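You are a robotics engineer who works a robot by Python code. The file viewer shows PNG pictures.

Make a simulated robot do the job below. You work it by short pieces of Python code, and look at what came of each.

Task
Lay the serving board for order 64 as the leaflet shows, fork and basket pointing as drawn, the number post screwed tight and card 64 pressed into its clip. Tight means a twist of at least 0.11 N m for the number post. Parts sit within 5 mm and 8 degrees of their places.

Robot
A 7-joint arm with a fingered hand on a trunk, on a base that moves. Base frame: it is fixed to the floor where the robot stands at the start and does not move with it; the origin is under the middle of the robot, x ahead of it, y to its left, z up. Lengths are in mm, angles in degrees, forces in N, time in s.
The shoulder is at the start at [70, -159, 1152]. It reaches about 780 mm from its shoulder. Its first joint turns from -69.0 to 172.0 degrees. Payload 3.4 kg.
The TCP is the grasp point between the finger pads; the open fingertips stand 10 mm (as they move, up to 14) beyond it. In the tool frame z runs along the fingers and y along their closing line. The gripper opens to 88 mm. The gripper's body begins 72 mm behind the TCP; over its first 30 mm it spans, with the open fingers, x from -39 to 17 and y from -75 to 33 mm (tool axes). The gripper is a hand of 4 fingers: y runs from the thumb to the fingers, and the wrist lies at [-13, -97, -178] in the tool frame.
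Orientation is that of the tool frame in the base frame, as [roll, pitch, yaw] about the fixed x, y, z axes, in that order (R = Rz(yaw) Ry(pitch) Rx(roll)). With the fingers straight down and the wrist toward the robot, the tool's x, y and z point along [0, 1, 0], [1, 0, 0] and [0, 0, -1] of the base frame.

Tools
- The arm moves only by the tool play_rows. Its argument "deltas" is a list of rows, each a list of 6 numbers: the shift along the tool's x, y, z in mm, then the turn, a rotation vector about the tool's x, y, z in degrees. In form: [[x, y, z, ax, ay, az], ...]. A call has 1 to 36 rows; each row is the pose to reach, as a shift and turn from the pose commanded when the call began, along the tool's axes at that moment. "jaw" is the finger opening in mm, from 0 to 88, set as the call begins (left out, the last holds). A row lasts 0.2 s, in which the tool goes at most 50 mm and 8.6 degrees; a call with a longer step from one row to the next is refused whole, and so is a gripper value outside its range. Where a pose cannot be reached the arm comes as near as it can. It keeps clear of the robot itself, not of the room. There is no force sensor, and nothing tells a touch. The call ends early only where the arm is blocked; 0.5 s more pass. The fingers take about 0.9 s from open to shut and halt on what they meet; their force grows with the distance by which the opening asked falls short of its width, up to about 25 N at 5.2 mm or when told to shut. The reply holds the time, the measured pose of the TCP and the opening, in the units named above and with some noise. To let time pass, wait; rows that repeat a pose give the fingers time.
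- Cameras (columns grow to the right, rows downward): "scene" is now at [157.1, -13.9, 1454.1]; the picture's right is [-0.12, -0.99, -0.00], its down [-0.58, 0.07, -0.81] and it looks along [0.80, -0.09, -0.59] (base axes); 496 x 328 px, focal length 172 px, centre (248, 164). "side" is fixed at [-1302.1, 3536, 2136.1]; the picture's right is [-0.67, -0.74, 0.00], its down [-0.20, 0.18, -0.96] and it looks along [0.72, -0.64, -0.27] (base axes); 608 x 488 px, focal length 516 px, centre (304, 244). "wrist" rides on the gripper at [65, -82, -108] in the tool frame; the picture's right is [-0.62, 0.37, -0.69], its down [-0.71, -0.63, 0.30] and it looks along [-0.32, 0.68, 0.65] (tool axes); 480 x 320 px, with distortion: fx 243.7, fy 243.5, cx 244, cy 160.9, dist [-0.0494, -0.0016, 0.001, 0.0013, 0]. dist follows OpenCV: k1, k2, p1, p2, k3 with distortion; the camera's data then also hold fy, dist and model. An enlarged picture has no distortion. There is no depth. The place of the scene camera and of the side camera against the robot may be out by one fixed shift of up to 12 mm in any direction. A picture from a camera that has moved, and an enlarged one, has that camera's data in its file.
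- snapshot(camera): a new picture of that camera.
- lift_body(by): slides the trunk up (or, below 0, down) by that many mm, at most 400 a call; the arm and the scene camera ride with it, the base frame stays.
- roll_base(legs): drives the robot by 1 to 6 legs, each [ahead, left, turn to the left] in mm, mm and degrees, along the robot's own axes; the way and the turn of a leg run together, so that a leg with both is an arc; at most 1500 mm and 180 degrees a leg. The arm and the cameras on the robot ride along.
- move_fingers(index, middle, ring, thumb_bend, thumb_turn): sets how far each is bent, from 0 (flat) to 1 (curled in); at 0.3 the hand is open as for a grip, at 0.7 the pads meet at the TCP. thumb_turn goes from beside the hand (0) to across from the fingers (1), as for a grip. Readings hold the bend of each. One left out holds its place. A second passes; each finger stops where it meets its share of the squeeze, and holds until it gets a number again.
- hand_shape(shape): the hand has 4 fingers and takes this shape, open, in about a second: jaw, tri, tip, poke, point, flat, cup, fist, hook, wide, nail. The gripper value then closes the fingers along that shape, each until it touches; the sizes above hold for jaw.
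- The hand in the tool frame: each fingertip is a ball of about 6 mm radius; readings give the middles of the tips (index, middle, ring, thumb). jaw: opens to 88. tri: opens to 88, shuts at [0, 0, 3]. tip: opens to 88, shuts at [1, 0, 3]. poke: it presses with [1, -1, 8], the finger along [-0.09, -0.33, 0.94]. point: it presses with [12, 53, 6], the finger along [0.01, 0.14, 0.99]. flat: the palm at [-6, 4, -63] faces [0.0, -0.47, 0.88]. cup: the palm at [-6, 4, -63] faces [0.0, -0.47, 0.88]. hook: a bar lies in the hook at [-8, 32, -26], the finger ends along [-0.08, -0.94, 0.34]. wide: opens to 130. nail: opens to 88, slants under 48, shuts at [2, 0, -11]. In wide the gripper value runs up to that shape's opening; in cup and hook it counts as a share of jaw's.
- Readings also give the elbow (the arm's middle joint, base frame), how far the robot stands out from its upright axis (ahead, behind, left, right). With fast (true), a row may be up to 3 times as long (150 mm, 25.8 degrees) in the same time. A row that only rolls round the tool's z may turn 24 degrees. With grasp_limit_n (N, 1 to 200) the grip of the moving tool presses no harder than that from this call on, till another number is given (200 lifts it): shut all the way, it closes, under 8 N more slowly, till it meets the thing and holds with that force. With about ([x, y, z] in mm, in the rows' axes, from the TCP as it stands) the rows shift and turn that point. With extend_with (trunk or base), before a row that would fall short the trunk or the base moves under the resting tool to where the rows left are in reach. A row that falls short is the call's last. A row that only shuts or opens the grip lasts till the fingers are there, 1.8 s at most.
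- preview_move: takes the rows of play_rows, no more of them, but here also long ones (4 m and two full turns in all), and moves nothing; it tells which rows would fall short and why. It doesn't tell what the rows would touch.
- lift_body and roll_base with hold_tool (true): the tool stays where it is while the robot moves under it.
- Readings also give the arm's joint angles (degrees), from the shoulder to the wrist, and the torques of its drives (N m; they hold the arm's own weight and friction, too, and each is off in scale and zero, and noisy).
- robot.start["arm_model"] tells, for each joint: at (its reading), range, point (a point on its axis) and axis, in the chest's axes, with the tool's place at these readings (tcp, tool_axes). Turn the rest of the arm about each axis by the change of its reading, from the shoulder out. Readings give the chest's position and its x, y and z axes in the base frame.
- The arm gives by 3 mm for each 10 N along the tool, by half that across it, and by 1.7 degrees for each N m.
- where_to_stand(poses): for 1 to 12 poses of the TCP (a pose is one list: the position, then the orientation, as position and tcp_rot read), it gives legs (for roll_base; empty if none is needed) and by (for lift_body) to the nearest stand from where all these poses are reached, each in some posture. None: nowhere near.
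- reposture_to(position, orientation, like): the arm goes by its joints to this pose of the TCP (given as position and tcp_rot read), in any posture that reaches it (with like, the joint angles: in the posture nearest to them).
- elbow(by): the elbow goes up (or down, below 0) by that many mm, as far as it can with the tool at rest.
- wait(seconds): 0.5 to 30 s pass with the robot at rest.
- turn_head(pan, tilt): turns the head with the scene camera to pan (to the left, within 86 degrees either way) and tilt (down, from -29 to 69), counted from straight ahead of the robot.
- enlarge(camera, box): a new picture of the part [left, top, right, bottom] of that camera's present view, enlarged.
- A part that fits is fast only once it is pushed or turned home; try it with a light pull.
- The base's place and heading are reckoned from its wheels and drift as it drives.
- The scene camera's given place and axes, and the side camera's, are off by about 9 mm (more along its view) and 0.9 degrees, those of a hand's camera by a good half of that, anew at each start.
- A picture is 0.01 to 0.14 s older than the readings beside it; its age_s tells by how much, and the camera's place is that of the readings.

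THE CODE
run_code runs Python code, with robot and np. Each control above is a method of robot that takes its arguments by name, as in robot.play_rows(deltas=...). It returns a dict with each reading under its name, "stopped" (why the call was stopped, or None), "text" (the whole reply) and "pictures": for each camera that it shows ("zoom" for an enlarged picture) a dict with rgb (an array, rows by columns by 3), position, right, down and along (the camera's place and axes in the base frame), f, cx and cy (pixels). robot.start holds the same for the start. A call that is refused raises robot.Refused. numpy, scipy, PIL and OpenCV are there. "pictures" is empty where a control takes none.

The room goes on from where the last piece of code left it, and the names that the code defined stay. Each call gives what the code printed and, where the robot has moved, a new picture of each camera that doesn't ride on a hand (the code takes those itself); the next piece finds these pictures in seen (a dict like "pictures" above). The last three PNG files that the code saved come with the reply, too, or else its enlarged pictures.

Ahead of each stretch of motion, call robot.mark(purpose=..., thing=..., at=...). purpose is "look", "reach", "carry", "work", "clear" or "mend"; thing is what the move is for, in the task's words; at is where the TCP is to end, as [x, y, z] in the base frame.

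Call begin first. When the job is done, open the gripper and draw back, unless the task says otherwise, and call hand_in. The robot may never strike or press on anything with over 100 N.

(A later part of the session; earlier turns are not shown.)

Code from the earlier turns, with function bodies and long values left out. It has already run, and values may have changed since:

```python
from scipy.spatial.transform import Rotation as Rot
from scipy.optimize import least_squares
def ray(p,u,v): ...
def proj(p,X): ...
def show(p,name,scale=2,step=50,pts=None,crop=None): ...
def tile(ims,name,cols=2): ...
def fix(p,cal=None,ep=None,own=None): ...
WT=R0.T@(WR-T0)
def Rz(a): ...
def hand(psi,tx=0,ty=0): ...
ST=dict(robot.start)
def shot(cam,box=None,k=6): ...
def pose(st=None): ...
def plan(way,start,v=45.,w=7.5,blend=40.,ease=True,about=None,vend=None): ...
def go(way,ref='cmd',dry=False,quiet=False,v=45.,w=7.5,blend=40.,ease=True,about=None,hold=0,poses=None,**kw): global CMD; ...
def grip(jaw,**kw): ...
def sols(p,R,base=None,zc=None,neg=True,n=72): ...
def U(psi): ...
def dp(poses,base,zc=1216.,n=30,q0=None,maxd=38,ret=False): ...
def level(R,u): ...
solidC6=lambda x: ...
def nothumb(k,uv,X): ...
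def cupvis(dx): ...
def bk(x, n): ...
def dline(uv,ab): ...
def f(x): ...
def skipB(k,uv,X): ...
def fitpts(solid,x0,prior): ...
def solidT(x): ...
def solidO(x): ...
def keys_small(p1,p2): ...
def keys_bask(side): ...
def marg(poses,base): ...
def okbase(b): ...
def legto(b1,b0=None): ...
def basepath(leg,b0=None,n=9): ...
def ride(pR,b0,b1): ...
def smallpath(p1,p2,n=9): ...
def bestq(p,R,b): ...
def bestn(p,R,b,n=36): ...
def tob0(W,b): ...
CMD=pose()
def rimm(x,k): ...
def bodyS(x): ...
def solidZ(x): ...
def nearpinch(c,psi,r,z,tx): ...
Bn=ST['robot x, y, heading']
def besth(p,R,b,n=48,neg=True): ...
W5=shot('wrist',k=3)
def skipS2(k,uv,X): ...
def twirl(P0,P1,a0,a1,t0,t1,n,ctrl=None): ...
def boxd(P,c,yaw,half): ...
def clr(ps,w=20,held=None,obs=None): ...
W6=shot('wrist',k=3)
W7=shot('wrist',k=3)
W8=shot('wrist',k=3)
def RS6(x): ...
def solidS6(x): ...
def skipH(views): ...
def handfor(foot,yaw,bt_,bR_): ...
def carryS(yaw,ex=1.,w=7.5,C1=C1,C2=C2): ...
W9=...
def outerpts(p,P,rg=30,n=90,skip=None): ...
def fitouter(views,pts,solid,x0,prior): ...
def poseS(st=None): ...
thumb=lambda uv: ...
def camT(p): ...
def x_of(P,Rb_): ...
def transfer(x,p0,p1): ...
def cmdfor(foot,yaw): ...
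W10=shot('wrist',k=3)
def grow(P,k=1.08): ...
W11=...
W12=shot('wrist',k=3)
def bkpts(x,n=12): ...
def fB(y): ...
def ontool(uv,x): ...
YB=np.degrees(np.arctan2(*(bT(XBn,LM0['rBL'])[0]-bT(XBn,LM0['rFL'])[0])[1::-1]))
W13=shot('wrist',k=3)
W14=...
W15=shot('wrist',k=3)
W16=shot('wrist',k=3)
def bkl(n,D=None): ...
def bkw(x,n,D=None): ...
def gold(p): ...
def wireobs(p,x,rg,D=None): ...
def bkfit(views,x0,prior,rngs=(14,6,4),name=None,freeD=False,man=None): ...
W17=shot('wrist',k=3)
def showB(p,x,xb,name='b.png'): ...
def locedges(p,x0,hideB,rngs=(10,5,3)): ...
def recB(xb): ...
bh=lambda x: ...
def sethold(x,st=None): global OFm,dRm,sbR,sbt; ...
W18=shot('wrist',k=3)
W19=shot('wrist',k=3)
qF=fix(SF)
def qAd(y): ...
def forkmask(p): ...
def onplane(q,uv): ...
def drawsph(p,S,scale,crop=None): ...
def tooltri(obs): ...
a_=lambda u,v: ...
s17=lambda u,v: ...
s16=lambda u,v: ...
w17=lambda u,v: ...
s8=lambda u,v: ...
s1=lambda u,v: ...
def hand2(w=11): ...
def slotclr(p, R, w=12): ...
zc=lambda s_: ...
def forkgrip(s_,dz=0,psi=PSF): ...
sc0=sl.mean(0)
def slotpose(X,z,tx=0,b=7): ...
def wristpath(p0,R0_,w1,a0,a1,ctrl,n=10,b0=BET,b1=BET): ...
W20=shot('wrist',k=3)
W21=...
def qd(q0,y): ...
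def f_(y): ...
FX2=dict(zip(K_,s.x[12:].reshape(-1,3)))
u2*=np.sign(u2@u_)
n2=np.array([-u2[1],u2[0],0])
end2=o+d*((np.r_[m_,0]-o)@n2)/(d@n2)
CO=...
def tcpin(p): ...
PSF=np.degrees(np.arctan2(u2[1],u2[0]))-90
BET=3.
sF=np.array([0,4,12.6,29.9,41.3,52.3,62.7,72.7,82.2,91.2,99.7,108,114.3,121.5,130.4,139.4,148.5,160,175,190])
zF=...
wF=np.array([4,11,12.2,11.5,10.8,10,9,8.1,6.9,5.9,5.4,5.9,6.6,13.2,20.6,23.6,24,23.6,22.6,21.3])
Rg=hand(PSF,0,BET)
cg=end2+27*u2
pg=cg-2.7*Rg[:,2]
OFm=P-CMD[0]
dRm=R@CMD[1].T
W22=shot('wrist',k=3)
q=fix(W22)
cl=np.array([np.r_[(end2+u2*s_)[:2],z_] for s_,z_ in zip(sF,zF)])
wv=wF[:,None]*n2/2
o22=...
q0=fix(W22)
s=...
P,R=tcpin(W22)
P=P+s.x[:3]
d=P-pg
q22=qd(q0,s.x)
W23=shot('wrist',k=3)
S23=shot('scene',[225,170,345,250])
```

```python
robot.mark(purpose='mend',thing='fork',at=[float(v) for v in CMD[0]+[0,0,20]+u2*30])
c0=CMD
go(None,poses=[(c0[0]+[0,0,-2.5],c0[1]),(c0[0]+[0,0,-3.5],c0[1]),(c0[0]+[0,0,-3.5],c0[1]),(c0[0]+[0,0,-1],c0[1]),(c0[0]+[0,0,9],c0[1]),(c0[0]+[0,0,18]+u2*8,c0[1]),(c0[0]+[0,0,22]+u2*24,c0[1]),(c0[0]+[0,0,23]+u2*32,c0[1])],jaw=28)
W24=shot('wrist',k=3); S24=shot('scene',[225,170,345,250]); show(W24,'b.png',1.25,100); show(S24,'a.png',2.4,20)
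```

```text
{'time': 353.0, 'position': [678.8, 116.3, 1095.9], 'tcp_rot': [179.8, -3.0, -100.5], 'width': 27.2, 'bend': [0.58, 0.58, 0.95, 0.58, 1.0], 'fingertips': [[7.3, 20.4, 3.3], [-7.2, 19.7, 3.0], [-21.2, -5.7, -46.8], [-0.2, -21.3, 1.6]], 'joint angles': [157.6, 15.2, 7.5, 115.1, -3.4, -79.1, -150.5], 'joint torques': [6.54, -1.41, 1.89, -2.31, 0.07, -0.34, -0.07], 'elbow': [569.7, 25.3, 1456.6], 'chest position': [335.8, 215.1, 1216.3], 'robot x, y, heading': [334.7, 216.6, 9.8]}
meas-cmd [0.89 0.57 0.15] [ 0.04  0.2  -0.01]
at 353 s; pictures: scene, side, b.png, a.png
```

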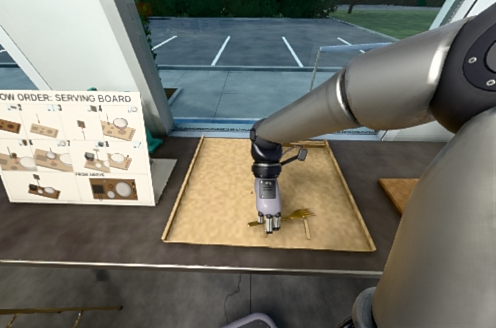

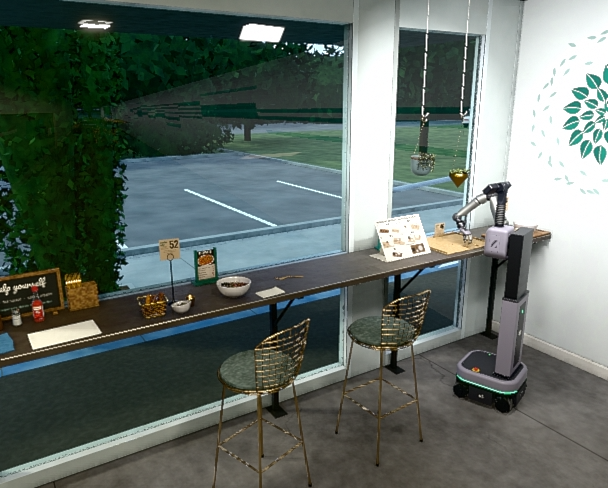

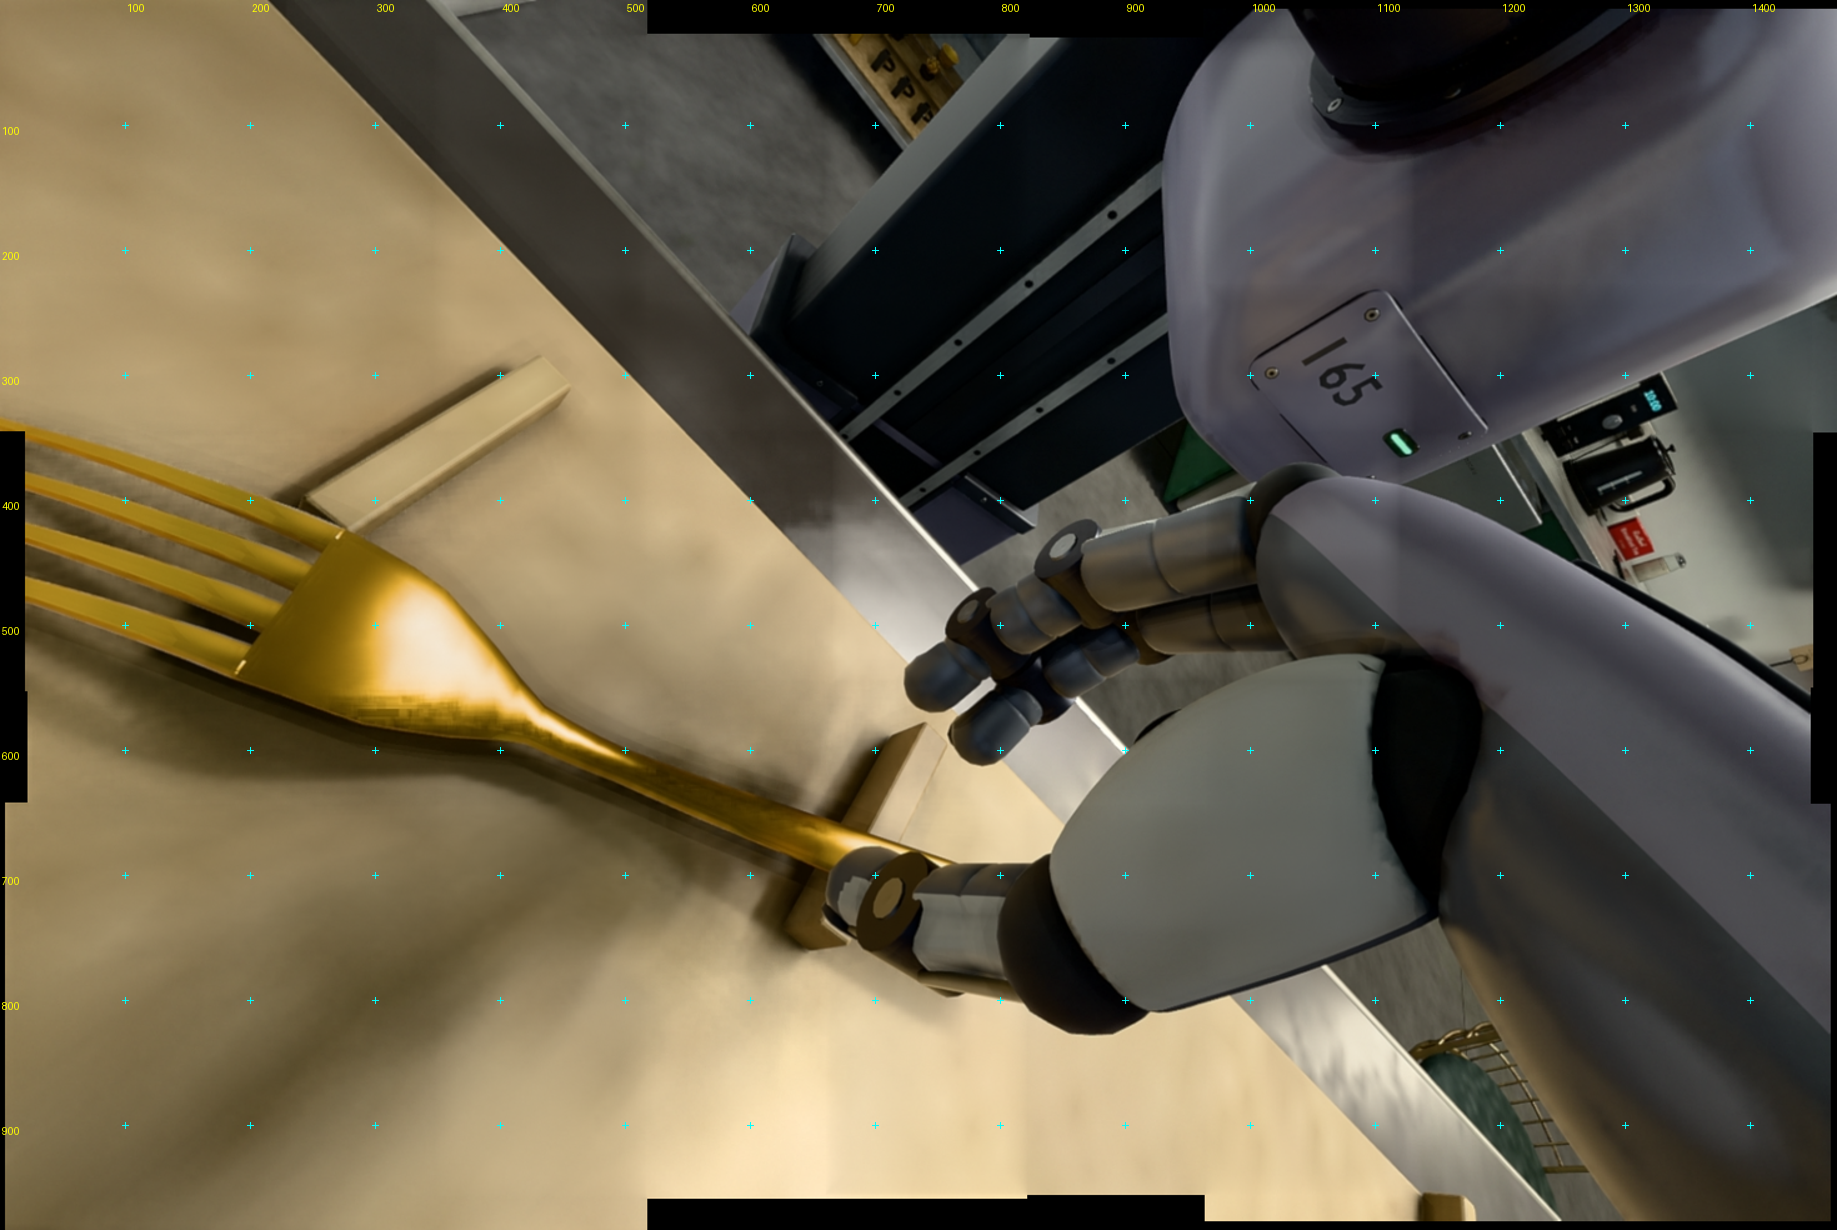

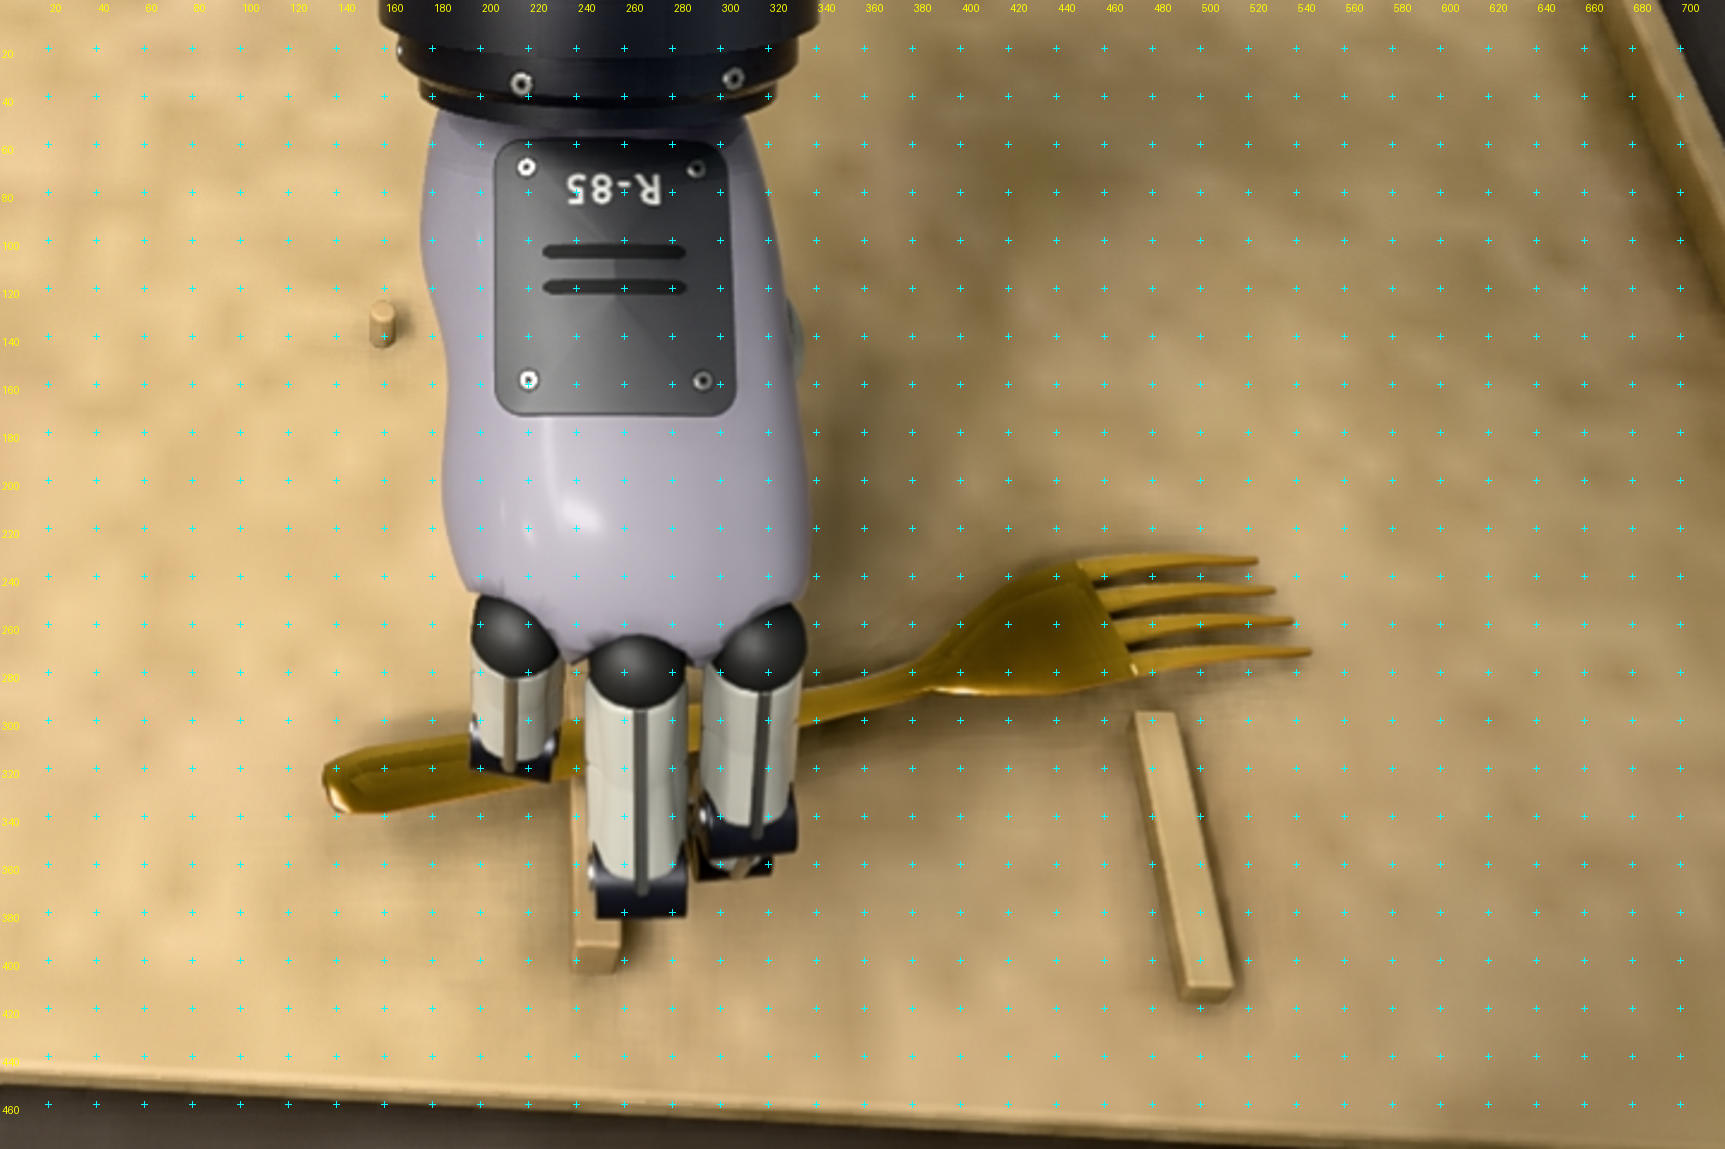

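```python
ZF0=1065.7
def fpt(s_,y=0,dz=0): return np.array([s_,y,np.interp(s_,sF,zF)-ZF0+dz])
FK={'end':fpt(.5),**{f't{i+1}':fpt(189.8,y) for i,y in enumerate((10.1,3.4,-3.4,-10.1))},**{f'g{i+1}':fpt(148.5,y) for i,y in enumerate((6.6,0,-6.6))},'c1':fpt(148.5,12),'c2':fpt(148.5,-12)}
sD=np.arange(0,190.1,2.); FL=np.array([fpt(s_) for s_ in sD]); FW=np.interp(sD,sF,wF)[:,None]*np.array([0,.5,0]); FO=np.vstack([FL+FW,FL-FW])
def RF(x): return Rz(x[5])@Rot.from_euler('y',x[4],degrees=True).as_matrix()@Rot.from_euler('x',x[3],degrees=True).as_matrix()
def fw(x,P): return np.atleast_2d(P)@RF(x).T+x[:3]
def d2line(q,x,uv):
    c=proj(q,fw(x,FL)); i=np.clip(np.linalg.norm(c-uv,axis=1).argmin(),1,len(c)-2); return dline(np.array(uv),c[[i-1,i+1]])
def forkfit(obs,x0,prior,shift=1.):
    Q=[fix(p) for p,_,_ in obs]; x0=np.array(x0,float)
    def f(y):
        r=[]
        for k,(q,(p,pts,mid)) in enumerate(zip(Q,obs)):
            q=dict(q); q['position']=q['position']+(y[3+3*k:6+3*k] if k else 0); w=.6 if p['cam']=='wrist' else 1
            if pts: r+=list(w*(proj(q,fw(y[:6],np.array([FK[n] for n in pts])))-list(pts.values())).ravel())
            r+=[w*d2line(q,y[:6],uv) for uv in mid]
        return np.r_[r,(y[:6]-x0)/prior,y[6:]/shift]
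    s=least_squares(f,np.r_[x0,np.zeros(3*(len(obs)-1))],loss='soft_l1'); print('fork',s.x,'cost',round(s.cost,1),'sd',np.sqrt(np.diag(np.linalg.pinv(s.jac.T@s.jac)))[:6]); return s.x[:6]
sc_p=lambda d,k:{n:np.array(v)/k for n,v in d.items()}
for flip in(1,0):
    o=['t4','t3','t2','t1','g3','g2','g1','c2','c1'] if flip else ['t1','t2','t3','t4','g1','g2','g3','c1','c2']
    ps24=sc_p({**dict(zip(o,[(1259,562),(1276,592),(1294,622),(1311,652),(1092,583),(1108,613),(1124,645),(1075,562),(1138,674)])),'end':(324,788)},2.4)
    pw24=sc_p(dict(zip(o[4:],[(260,641),(288,603),(316,560),(236,673),(347,528)])),1.25)
    x_=forkfit([(W24,pw24,np.array([(540,730),(625,766),(720,800),(820,842)])/1.25),(S24,ps24,np.array([(450,767),(820,704),(900,682)])/2.4)],[688,172,1078,180*flip,0,-85],[30,30,30,30,30,30])
    if flip: xf=x_
print([(s_,fw(xf,fpt(s_))[0].round(1)) for s_ in(0,10,20,30,45,92,148,190)])
tile([show(W24,None,1,0,pts=proj(fix(W24),fw(xf,FO)),crop=(0,250,1000,850)),show(S24,None,1.5,0,pts=proj(fix(S24),fw(xf,FO)),crop=(100,150,600,450))],'a.png',2)
```

```text
fork [ 677.69  174.98 1084.8   178.54    3.35  -83.65   -0.56    0.31   -0.26] cost 14.3 sd [0.51 0.24 1.71 1.24 0.34 0.16]
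fork [ 679.02  173.5  1075.44  -24.87    5.85  -86.24   -0.99   -0.52    0.46] cost 210.7 sd [0.83 0.28 2.2  2.72 0.5  0.27]
[(0, array([ 677.6,  175.1, 1083. ])), (10, array([ 678.7,  165.2, 1081.8])), (20, array([ 679.8,  155.3, 1080.3])), (30, array([ 680.9,  145.5, 1078.7])), (45, array([ 682.5,  130.7, 1076.1])), (92, array([ 687.5,   84.3, 1068.8])), (148, array([ 694. ,   28.2, 1074.6])), (190, array([ 698.3,  -12.8, 1060.9]))]
at 353 s; pictures: a.png
```

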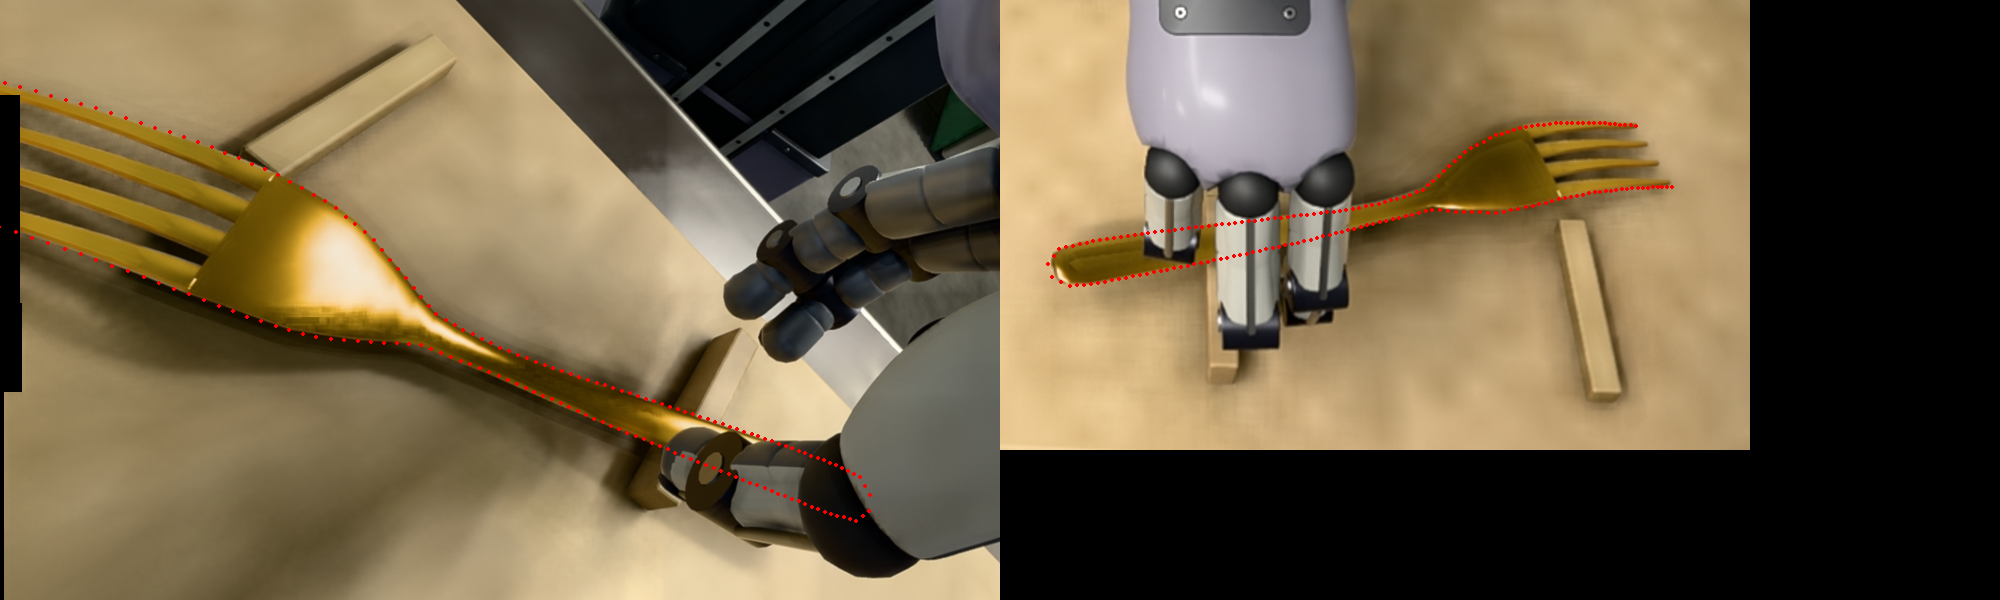

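```python
gF=fw(xf,fpt(20))[0]-[0,0,1.5]; PF=xf[5]+90
def rollpose(tx):
    k=(tx+45)/105; R=hand(PF,tx,5.5-2.5*k); return gF+[6*k,0,4+9*k]-3*R[:,2],R
rollW=[rollpose(a) for a in np.linspace(-45,60,8)]; preF=(rollW[0][0]-35*rollW[0][1][:,2],rollW[0][1])
def slotp(X,Y,z,R): return np.r_[(sc0+X*U(YB)+Y*U(YB+90))[:2],z],R
placeW=[slotp(-190,10,1130,hand(YB+90,62,0)),slotp(-180,0,1082,hand(YB+90,62,0))]
def pushW(a): R=hand(a,0,0) if a<-40 else hand(a,0,-10); return [slotp(-215,0,1076,R),slotp(-160,0,1080,R),slotp(-104,0,1080,R)]
def dph(W,b): return dp(plan(W[1:],W[0],45,10,10,False),b,n=30)[0]
def chestclr(W,b): return round(min((p+R@WT-[b[0],b[1],0])@U(b[2])-125-37 for p,R in W))
for b in[(260,34,0),(233,19,10),(250,100,0),(230,150,0),(260,60,-10),(200,140,15),(230,200,-10),(200,250,0)]:
    print(b,'pick',dph([preF]+rollW,b),chestclr([preF],b),[round(besth(p,R,b,n=30)[0]) for p,R in([preF]+rollW[::7])],'place',[round(bestq(p,R,b)[0]) for p,R in placeW],'push',[[round(besth(p,R,b,n=30)[0]) for p,R in pushW(a)[::2]] for a in(YB,-64)])
for b in[(200,-60,-45),(170,-150,-30),(200,-150,-45),(150,-200,-45),(230,-120,-60)]:
    print(b,okbase(b),'place',[(round(m),q.round(),e.round()) for m,q,e in[besth(*placeW[1],b)]],'push',[[round(besth(p,R,b,n=30)[0]) for p,R in pushW(a)[::2]] for a in(YB,-64)])
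```

```text
(260, 34, 0) pick 14 40 [9, 14, 17] place [27, 31] push [[30, -1], [22, 39]]
(233, 19, 10) pick 14 80 [10, 15, 21] place [21, 22] push [[29, -1], [13, 30]]
(250, 100, 0) pick 4 50 [-1, 5, 23] place [27, 28] push [[-1, -1], [-1, -1]]
(230, 150, 0) pick 0 70 [-1, 1, 25] place [-1, -1] push [[-1, -1], [-1, -1]]
(260, 60, -10) pick 6 28 [10, 10, 6] place [27, 36] push [[-1, -1], [38, -1]]
(200, 140, 15) pick -1 84 [-1, -1, 29] place [-1, -1] push [[-1, -1], [-1, -1]]
(230, 200, -10) pick -1 82 [-1, -1, 18] place [-1, -1] push [[-1, -1], [-1, -1]]
(200, 250, 0) pick -1 100 [-1, -1, 24] place [-1, -1] push [[-1, -1], [-1, -1]]
(200, -60, -45) True place [(45, array([125.,  38.,  37.,  77., -82., -66., -96.]), array([ 170., -475., 1331.]))] push [[57, 53], [51, 57]]
(170, -150, -30) True place [(31, array([135.,  64.,  41., 104., -99., -84., -77.]), array([ 129., -589., 1300.]))] push [[35, 52], [27, 43]]
(200, -150, -45) True place [(40, array([130.,  43.,  42., 100., -89., -73., -78.]), array([ 142., -563., 1341.]))] push [[39, 57], [31, 49]]
(150, -200, -45) True place [(42, array([128.,  32.,  46.,  99., -85., -73., -70.]), array([ 142., -600., 1353.]))] push [[32, 53], [27, 47]]
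(230, -120, -60) True place [(46, array([121.,  26.,  50.,  86., -86., -69., -88.]), array([ 154., -513., 1335.]))] push [[54, 59], [45, 55]]
at 353 s; pictures: none, as the robot has not moved
```

```python
res=[]
for h in(-20,-5,10,25,40):
    for x in(120,180,240,300):
        for y in(-120,-60,0,60,120):
            b=(x,y,h)
            if not okbase(b) or chestclr([preF],b)<30: continue
            m=[besth(p,R,b,n=24) for p,R in(preF,rollW[0],rollW[3],rollW[-1])]; res.append((min(a[0] for a in m),b,[round(a[0]) for a in m],m[1][1].round(),m[1][2].round()))
for r_ in sorted(res,key=lambda a:-a[0])[:10]: print(r_[1:])
for b in[(233,19,10)]:
    for m,q,e,J in sorted(sols(*rollW[0],b,1216,n=24,neg=False),key=lambda a:-a[0])[:8]: print(round(m),q.round(),e.round())
```

```text
((240, -120, 40), [15, 16, 33, 30], array([ 129.,    2.,   39.,  121., -126.,  -99.,  156.]), array([ 567.,  -41., 1376.]))
((240, -60, 25), [15, 15, 32, 27], array([ 131.,   -6.,   44.,  124., -130.,  -95.,  157.]), array([ 549.,  -36., 1384.]))
((240, 0, 10), [13, 15, 32, 20], array([ 123.,   -2.,   53.,  127., -144., -100.,  148.]), array([ 569.,  -67., 1355.]))
((240, -120, 25), [12, 14, 37, 14], array([ 119.,   -5.,   53.,  110., -136., -101.,  143.]), array([ 578.,  -85., 1335.]))
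((180, -60, 40), [11, 16, 31, 25], array([ 132.,   17.,   29.,  128., -140.,  -95.,  154.]), array([ 546.,  -46., 1379.]))
((240, 60, -5), [10, 11, 33, 10], array([ 124.,   -5.,   55.,  129., -153.,  -94.,  147.]), array([ 536.,  -74., 1359.]))
((180, 0, 25), [10, 15, 32, 21], array([ 132.,    9.,   34.,  129., -145.,  -92.,  155.]), array([ 525.,  -44., 1384.]))
((180, 60, 10), [9, 12, 34, 12], array([ 132.,    4.,   38.,  129., -152.,  -86.,  155.]), array([ 497.,  -45., 1386.]))
((300, -60, 25), [9, 9, 24, 35], array([ 135.,  -14.,   50.,  128., -118., -100.,  163.]), array([ 573.,   -8., 1393.]))
((120, 0, 40), [8, 10, 33, 13], array([ 140.,   18.,   10.,  130., -150.,  -82.,  162.]), array([ 475.,  -14., 1404.]))
15 [134.  -8.  46. 129.  41.  92. -22.] [ 528.  -31. 1392.]
15 [123.   2.  51. 129.  33. 100. -32.] [ 567.  -67. 1356.]
15 [ 123.    2.   51.  129. -147. -100.  148.] [ 567.  -67. 1356.]
15 [  42.   18.  110.  129.  -33.  100. -111.] [ 529. -149. 1020.]
15 [  42.   18.  110.  129.  147. -100.   69.] [ 529. -149. 1020.]
15 [  29.   12.  119.  129.  -41.   92. -122.] [ 482. -130.  980.]
15 [ 29.  12. 119. 129. 139. -92.  58.] [ 482. -130.  980.]
15 [  18.    4.  127.  129.  -47.   82. -132.] [ 429. -104.  954.]
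at 353 s; pictures: none, as the robot has not moved
```

```python
def rollpose(tx,t0=-35):
    k=(tx-t0)/(50-t0); R=hand(PF,tx,5.5-2.5*k); return gF+[4*k,0,4+7*k]-3*R[:,2],R
rollW=[rollpose(a) for a in np.linspace(-35,50,7)]; preF=(rollW[0][0]-35*rollW[0][1][:,2],rollW[0][1])
def camat(b,pan=-18): return np.r_[b[0],b[1],1486]+Rz(b[2])@(np.array([70,0,0])+Rz(pan)@[85,0,0])
print(camat(Bn),qF['position'])
def segdist(a,b,c,d):
    t=np.linspace(0,1,30)[:,None]; return np.linalg.norm((a+(b-a)*t)[:,None]-(c+(d-c)*t)[None],axis=2).min()
def vis(b,e,pR,X):
    sh=np.r_[b[0],b[1],1216]+Rz(b[2])@[70,-159,0]; w=pR[0]+pR[1]@WT; c=camat(b); return round(min(segdist(c,X,sh,e)-55,segdist(c,X,e,w)-42))
res=[]
for h in(-35,-20,-5,10,25,40):
    for x in(140,180,220,260,300):
        for y in(-120,-60,0,60,120,200,280,360):
            b=(x,y,h)
            if not okbase(b) or chestclr([preF],b)<30: continue
            m=[besth(p,R,b,n=24) for p,R in(preF,rollW[0],rollW[3],rollW[-1])]
            res.append((min(a[0] for a in m),b,[round(a[0]) for a in m],m[1][1].round(),m[1][2].round(),[vis(b,m[i][2],w,fw(xf,fpt(150))[0]) for i,w in((1,rollW[0]),(3,rollW[-1]))]))
for r_ in sorted(res,key=lambda a:-a[0])[:16]: print(r_[1:])
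```

```text
[ 487.81  216.39 1486.  ] [ 489.66  199.69 1485.97]
((180, -120, 40), [25, 28, 45, 31], array([ 131.,   14.,   36.,  116., -130.,  -83.,  144.]), array([ 539.,  -92., 1379.]), [-23, 20])
((180, -60, 25), [23, 27, 45, 27], array([ 132.,    5.,   41.,  117., -132.,  -78.,  145.]), array([ 514.,  -86., 1389.]), [-36, 25])
((220, -120, 25), [24, 24, 39, 21], array([ 121.,    1.,   54.,  109., -131.,  -90.,  137.]), array([ 567., -113., 1348.]), [-35, 24])
((220, -120, 40), [21, 24, 41, 36], array([ 133.,    9.,   38.,  120., -124.,  -86.,  148.]), array([ 560.,  -75., 1390.]), [-16, 67])
((260, -120, 25), [20, 20, 38, 29], array([ 124.,   -3.,   56.,  112., -126.,  -93.,  142.]), array([ 590.,  -96., 1358.]), [-26, 66])
((260, -120, 40), [18, 19, 35, 41], array([ 135.,    4.,   42.,  123., -118.,  -89.,  153.]), array([ 578.,  -58., 1399.]), [-12, 76])
((220, -60, 25), [18, 22, 40, 32], array([ 135.,    1.,   43.,  122., -128.,  -82.,  150.]), array([ 537.,  -70., 1399.]), [-32, 64])
((140, -60, 40), [17, 22, 43, 31], array([ 135.,   26.,   28.,  122., -139.,  -79.,  143.]), array([ 517.,  -92., 1383.]), [-35, 5])
((140, 0, 25), [17, 21, 45, 26], array([ 134.,   17.,   33.,  122., -143.,  -74.,  144.]), array([ 490.,  -86., 1389.]), [-33, -1])
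((180, 0, 10), [21, 22, 41, 17], array([ 134.,   -1.,   44.,  118., -137.,  -72.,  146.]), array([ 484.,  -79., 1394.]), [-34, 3])
((260, -60, 10), [16, 18, 32, 19], array([ 116.,   -4.,   66.,  116., -138.,  -97.,  134.]), array([ 600., -116., 1327.]), [-31, 49])
((220, 0, 10), [16, 20, 41, 26], array([ 127.,    4.,   54.,  124., -139.,  -86.,  141.]), array([ 548.,  -99., 1370.]), [-26, 51])
((260, -60, 25), [15, 18, 34, 36], array([ 137.,   -3.,   47.,  126., -122.,  -85.,  154.]), array([ 557.,  -54., 1408.]), [-27, 77])
((220, 60, -5), [14, 18, 36, 14], array([ 128.,    0.,   56.,  125., -146.,  -78.,  140.]), array([ 508., -100., 1374.]), [-12, 20])
((300, -60, 25), [12, 15, 28, 38], array([ 129.,   -0.,   57.,  129., -123.,  -99.,  152.]), array([ 625.,  -54., 1380.]), [-26, 98])
((180, -60, 40), [12, 16, 36, 37], array([ 137.,   21.,   30.,  128., -135.,  -83.,  148.]), array([ 543.,  -74., 1395.]), [-30, 53])
at 353 s; pictures: none, as the robot has not moved
```

```python
import inspect
np.set_printoptions(precision=2,suppress=True,linewidth=160)
for n in ['xf','sF','zF','wF','ZF0','FK','PF','gF','preF','placeW','rollW','sc0','YB','Bn','XBn','XB','CUR','FX2','OBS','LM0','LM']:
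    print(n, globals().get(n))
print({k:v for k,v in ST.items() if k not in('text','pictures')})
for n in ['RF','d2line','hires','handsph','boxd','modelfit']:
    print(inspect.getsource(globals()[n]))
ps=shot('scene'); pw=shot('wrist'); pd_=shot('side')
show(ps,'a.png',1 if ps['rgb'].shape[1]>900 else 2,0); show(pw,'b.png',1 if pw['rgb'].shape[1]>900 else 2,0)
print(ps['rgb'].shape,pw['rgb'].shape)
```

```text
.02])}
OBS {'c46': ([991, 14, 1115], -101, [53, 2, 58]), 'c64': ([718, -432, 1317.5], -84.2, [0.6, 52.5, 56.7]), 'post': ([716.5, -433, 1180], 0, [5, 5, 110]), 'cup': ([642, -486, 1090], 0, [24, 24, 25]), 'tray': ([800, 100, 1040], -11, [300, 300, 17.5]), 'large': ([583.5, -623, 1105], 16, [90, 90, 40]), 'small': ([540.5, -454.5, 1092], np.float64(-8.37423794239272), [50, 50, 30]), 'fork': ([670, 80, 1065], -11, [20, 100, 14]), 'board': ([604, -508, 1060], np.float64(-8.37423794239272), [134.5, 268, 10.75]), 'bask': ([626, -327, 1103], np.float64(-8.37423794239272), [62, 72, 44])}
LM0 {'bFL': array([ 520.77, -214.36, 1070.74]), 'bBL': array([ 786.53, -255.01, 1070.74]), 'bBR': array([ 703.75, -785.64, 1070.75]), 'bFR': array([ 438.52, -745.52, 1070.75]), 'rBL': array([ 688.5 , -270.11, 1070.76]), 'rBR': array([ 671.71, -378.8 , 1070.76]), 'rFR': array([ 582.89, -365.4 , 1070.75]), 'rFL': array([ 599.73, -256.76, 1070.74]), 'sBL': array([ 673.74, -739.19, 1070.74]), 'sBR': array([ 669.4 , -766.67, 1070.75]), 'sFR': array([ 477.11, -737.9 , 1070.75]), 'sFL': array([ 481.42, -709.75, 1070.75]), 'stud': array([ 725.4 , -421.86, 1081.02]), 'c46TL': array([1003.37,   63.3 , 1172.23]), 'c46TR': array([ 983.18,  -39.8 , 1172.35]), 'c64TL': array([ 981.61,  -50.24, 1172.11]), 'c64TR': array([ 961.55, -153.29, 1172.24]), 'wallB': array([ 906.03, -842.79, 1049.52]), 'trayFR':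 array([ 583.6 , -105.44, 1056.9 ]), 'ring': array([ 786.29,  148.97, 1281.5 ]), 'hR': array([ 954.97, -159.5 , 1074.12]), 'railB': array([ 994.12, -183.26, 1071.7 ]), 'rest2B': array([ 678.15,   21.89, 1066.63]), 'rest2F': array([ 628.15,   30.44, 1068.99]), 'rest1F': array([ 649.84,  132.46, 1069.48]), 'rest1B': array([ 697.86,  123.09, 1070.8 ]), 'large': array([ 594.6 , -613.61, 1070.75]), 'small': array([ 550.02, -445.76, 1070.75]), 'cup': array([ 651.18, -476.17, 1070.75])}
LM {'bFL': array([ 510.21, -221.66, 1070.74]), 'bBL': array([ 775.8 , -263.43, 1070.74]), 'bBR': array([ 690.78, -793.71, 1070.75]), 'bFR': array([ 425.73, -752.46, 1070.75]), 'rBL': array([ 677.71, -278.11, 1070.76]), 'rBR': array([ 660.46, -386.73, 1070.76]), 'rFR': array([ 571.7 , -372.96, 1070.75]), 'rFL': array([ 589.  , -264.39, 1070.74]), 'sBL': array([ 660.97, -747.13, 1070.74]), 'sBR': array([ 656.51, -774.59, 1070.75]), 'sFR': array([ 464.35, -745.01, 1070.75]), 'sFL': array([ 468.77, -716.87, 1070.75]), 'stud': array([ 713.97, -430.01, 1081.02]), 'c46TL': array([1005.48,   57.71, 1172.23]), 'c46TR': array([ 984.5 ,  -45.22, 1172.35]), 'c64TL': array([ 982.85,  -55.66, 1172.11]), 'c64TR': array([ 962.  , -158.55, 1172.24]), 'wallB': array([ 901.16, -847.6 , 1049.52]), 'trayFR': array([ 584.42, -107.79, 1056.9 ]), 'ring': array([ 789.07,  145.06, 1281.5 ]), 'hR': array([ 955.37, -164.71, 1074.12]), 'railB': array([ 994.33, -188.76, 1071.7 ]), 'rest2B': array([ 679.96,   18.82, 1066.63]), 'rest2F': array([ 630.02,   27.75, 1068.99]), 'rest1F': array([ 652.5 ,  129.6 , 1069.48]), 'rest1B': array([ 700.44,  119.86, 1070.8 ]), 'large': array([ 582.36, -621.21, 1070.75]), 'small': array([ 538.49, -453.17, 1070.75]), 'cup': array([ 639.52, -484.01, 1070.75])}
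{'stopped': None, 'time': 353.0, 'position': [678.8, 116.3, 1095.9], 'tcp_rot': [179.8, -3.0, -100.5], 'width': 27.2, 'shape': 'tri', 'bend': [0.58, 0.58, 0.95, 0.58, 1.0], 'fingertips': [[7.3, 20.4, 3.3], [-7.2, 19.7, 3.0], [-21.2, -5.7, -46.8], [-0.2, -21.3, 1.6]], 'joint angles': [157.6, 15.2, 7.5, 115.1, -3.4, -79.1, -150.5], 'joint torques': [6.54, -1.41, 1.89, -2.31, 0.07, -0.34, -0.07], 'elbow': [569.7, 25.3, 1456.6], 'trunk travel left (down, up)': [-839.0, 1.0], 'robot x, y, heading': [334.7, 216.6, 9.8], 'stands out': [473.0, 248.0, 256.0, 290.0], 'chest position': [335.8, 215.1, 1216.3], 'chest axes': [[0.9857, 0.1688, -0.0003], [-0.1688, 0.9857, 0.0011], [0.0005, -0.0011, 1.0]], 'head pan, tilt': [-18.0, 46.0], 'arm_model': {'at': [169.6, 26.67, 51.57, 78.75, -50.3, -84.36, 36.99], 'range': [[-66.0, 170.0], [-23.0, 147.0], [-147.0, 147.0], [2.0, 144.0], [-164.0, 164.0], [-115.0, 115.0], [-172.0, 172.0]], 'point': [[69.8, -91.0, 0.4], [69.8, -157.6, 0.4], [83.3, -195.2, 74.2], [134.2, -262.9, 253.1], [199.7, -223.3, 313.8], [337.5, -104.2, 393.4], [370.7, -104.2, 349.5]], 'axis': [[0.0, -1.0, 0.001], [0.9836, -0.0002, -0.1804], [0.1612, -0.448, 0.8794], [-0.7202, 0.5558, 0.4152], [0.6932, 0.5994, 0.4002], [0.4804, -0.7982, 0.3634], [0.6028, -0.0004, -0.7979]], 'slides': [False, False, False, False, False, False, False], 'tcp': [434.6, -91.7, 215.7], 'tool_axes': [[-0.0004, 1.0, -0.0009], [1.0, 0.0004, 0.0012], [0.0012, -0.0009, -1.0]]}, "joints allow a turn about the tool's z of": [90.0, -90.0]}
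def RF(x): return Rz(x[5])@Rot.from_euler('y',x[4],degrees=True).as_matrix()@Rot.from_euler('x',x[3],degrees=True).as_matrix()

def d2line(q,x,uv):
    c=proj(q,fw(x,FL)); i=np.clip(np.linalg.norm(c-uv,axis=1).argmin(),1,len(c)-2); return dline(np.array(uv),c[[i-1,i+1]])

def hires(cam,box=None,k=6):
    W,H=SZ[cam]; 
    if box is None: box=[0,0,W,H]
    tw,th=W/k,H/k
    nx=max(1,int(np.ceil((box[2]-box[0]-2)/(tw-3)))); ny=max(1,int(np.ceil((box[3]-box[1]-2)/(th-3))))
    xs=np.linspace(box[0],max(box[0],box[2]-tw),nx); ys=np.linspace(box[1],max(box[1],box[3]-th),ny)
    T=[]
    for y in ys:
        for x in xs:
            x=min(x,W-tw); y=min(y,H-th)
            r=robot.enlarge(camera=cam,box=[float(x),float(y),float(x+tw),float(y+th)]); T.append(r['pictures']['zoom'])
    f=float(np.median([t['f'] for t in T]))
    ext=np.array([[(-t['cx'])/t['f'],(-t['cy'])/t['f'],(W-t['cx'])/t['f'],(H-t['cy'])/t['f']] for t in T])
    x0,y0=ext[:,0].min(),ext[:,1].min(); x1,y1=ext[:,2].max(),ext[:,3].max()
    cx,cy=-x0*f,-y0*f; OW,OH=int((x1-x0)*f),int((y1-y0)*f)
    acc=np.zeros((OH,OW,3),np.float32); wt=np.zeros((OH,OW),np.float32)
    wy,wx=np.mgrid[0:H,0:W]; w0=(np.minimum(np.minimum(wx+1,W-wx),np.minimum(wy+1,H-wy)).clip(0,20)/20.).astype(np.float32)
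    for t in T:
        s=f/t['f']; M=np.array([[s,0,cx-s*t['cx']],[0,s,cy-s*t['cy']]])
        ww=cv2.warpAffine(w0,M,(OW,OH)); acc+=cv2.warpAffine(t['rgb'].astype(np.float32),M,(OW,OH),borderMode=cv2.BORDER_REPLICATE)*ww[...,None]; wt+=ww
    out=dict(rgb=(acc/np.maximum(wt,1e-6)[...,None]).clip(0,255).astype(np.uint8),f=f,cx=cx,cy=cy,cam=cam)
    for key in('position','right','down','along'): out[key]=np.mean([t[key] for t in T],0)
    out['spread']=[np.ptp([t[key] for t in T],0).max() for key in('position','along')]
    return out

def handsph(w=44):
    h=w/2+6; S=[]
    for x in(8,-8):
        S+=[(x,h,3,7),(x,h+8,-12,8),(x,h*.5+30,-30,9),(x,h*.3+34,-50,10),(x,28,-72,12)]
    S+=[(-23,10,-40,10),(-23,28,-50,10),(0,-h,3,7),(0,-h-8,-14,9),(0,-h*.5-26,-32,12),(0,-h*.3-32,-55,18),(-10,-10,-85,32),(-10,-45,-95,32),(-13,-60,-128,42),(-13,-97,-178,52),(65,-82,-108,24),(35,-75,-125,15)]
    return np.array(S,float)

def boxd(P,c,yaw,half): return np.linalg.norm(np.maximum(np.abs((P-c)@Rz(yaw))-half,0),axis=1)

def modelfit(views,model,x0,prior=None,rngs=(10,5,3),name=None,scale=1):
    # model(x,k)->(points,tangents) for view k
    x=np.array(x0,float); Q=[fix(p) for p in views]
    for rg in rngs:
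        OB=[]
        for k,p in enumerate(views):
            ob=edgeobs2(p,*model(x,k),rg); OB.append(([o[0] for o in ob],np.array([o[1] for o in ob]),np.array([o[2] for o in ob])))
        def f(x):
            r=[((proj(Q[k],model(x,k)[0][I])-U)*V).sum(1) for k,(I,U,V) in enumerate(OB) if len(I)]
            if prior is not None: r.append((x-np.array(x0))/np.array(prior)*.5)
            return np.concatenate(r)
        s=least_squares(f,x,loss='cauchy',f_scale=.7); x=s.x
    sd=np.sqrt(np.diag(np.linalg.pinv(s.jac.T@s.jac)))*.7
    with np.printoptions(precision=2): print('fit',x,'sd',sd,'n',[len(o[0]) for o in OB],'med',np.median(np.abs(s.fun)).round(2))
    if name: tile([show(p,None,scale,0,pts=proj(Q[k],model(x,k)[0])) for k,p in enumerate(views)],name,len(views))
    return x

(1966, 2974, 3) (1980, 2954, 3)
at 353 s; pictures: none, as the robot has not moved
```

```python
for n in ['xf','sF','zF','wF','ZF0','FK','PF','gF','preF','placeW','rollW','sc0','YB','Bn','XBn','XB','CUR','FX2','WT','CO']:
    print(n, globals().get(n))
show(ps,'a.png',.5,0); show(pw,'b.png',.4,0); show(pd_,'c.png',.4,0)
```

```text
xf [ 677.69  174.98 1084.8   178.54    3.35  -83.65]
sF [  0.    4.   12.6  29.9  41.3  52.3  62.7  72.7  82.2  91.2  99.7 108.  114.3 121.5 130.4 139.4 148.5 160.  175.  190. ]
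zF [1067.5 1067.6 1068.4 1070.  1071.3 1072.7 1073.9 1075.  1075.8 1076.3 1076.3 1075.9 1074.7 1073.3 1070.8 1068.2 1067.2 1068.3 1072.5 1078.5]
wF [ 4.  11.  12.2 11.5 10.8 10.   9.   8.1  6.9  5.9  5.4  5.9  6.6 13.2 20.6 23.6 24.  23.6 22.6 21.3]
ZF0 1065.7
FK {'end': array([0.5 , 0.  , 1.81]), 't1': array([189.8 ,  10.1 ,  12.72]), 't2': array([189.8 ,   3.4 ,  12.72]), 't3': array([189.8 ,  -3.4 ,  12.72]), 't4': array([189.8 , -10.1 ,  12.72]), 'g1': array([148.5,   6.6,   1.5]), 'g2': array([148.5,   0. ,   1.5]), 'g3': array([148.5,  -6.6,   1.5]), 'c1': array([148.5,  12. ,   1.5]), 'c2': array([148.5, -12. ,   1.5])}
PF 6.3488100993579195
gF [ 679.79  155.32 1078.75]
preF (array([ 658.46,  149.95, 1113.74]), array([[-0.11,  0.82,  0.56],
       [ 0.99,  0.04,  0.14],
       [ 0.1 ,  0.57, -0.82]]))
placeW [(array([ 380.07, -709.71, 1130.  ]), array([[-0.99,  0.07, -0.13],
       [ 0.15,  0.46, -0.87],
       [ 0.  , -0.88, -0.47]])), (array([ 388.51, -721.06, 1082.  ]), array([[-0.99,  0.07, -0.13],
       [ 0.15,  0.46, -0.87],
       [ 0.  , -0.88, -0.47]]))]
rollW [(array([ 678.1,  154.9, 1085.2]), array([[-0.11,  0.82,  0.56],
       [ 0.99,  0.04,  0.14],
       [ 0.1 ,  0.57, -0.82]])), (array([ 679.42,  154.96, 1086.71]), array([[-0.11,  0.93,  0.34],
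       [ 0.99,  0.07,  0.12],
       [ 0.09,  0.35, -0.93]])), (array([ 680.8 ,  155.04, 1088.06]), array([[-0.11,  0.99,  0.11],
       [ 0.99,  0.1 ,  0.09],
       [ 0.08,  0.12, -0.99]])), (array([ 682.2 ,  155.15, 1089.22]), array([[-0.11,  0.98, -0.14],
       [ 0.99,  0.12,  0.06],
       [ 0.07, -0.13, -0.99]])), (array([ 683.58,  155.26, 1090.2 ]), array([[-0.11,  0.92, -0.37],
       [ 0.99,  0.13,  0.02],
       [ 0.07, -0.37, -0.93]])), (array([ 684.88,  155.37, 1091.01]), array([[-0.11,  0.8 , -0.59],
       [ 0.99,  0.12, -0.02],
       [ 0.06, -0.58, -0.81]])), (array([ 686.08,  155.48, 1091.68]), array([[-0.11,  0.63, -0.77],
       [ 0.99,  0.11, -0.05],
       [ 0.05, -0.76, -0.64]]))]
sc0 [ 566.59 -747.28 1070.75]
YB -8.37423794239272
Bn [334.7, 216.6, 9.8]
XBn [-9.55 -8.79  0.17]
XB [-11.76  -7.68  -0.24]
CUR 7
FX2 {'r1BL': array([ 699.23,  126.42, 1071.28]), 'r1BR': array([ 698.13,  119.47, 1071.13]), 'r2BL': array([ 680.07,   25.59, 1066.05]), 'r2BR': array([ 678.83,   18.54, 1066.06]), 'r2FL': array([ 631.88,   34.74, 1065.9 ]), 'r2FR': array([ 630.36,   27.5 , 1065.68]), 'r2FRb': array([ 630.45,   26.99, 1058.61]), 't1': array([ 663.82,  -14.41, 1078.77]), 't2': array([ 657.19,  -13.15, 1078.9 ]), 't3': array([ 650.46,  -11.82, 1079.12]), 't4': array([ 643.96,  -10.64, 1079.07]), 'g1': array([ 667.7 ,   26.77, 1068.41]), 'g2': array([ 661.28,   27.92, 1068.2 ]), 'g3': array([ 654.85,   29.1 , 1067.97]), 'r1FL': array([ 651.1 ,  135.76, 1069.99]), 'r1FR': array([ 649.86,  128.4 , 1070.48]), 'r2FLb': array([ 631.63,   34.4 , 1058.02])}
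WT [ -12.62  -96.89 -177.81]
CO [  65.14  -79.07 -103.44]
at 353 s; pictures: a.png, b.png, c.png
```

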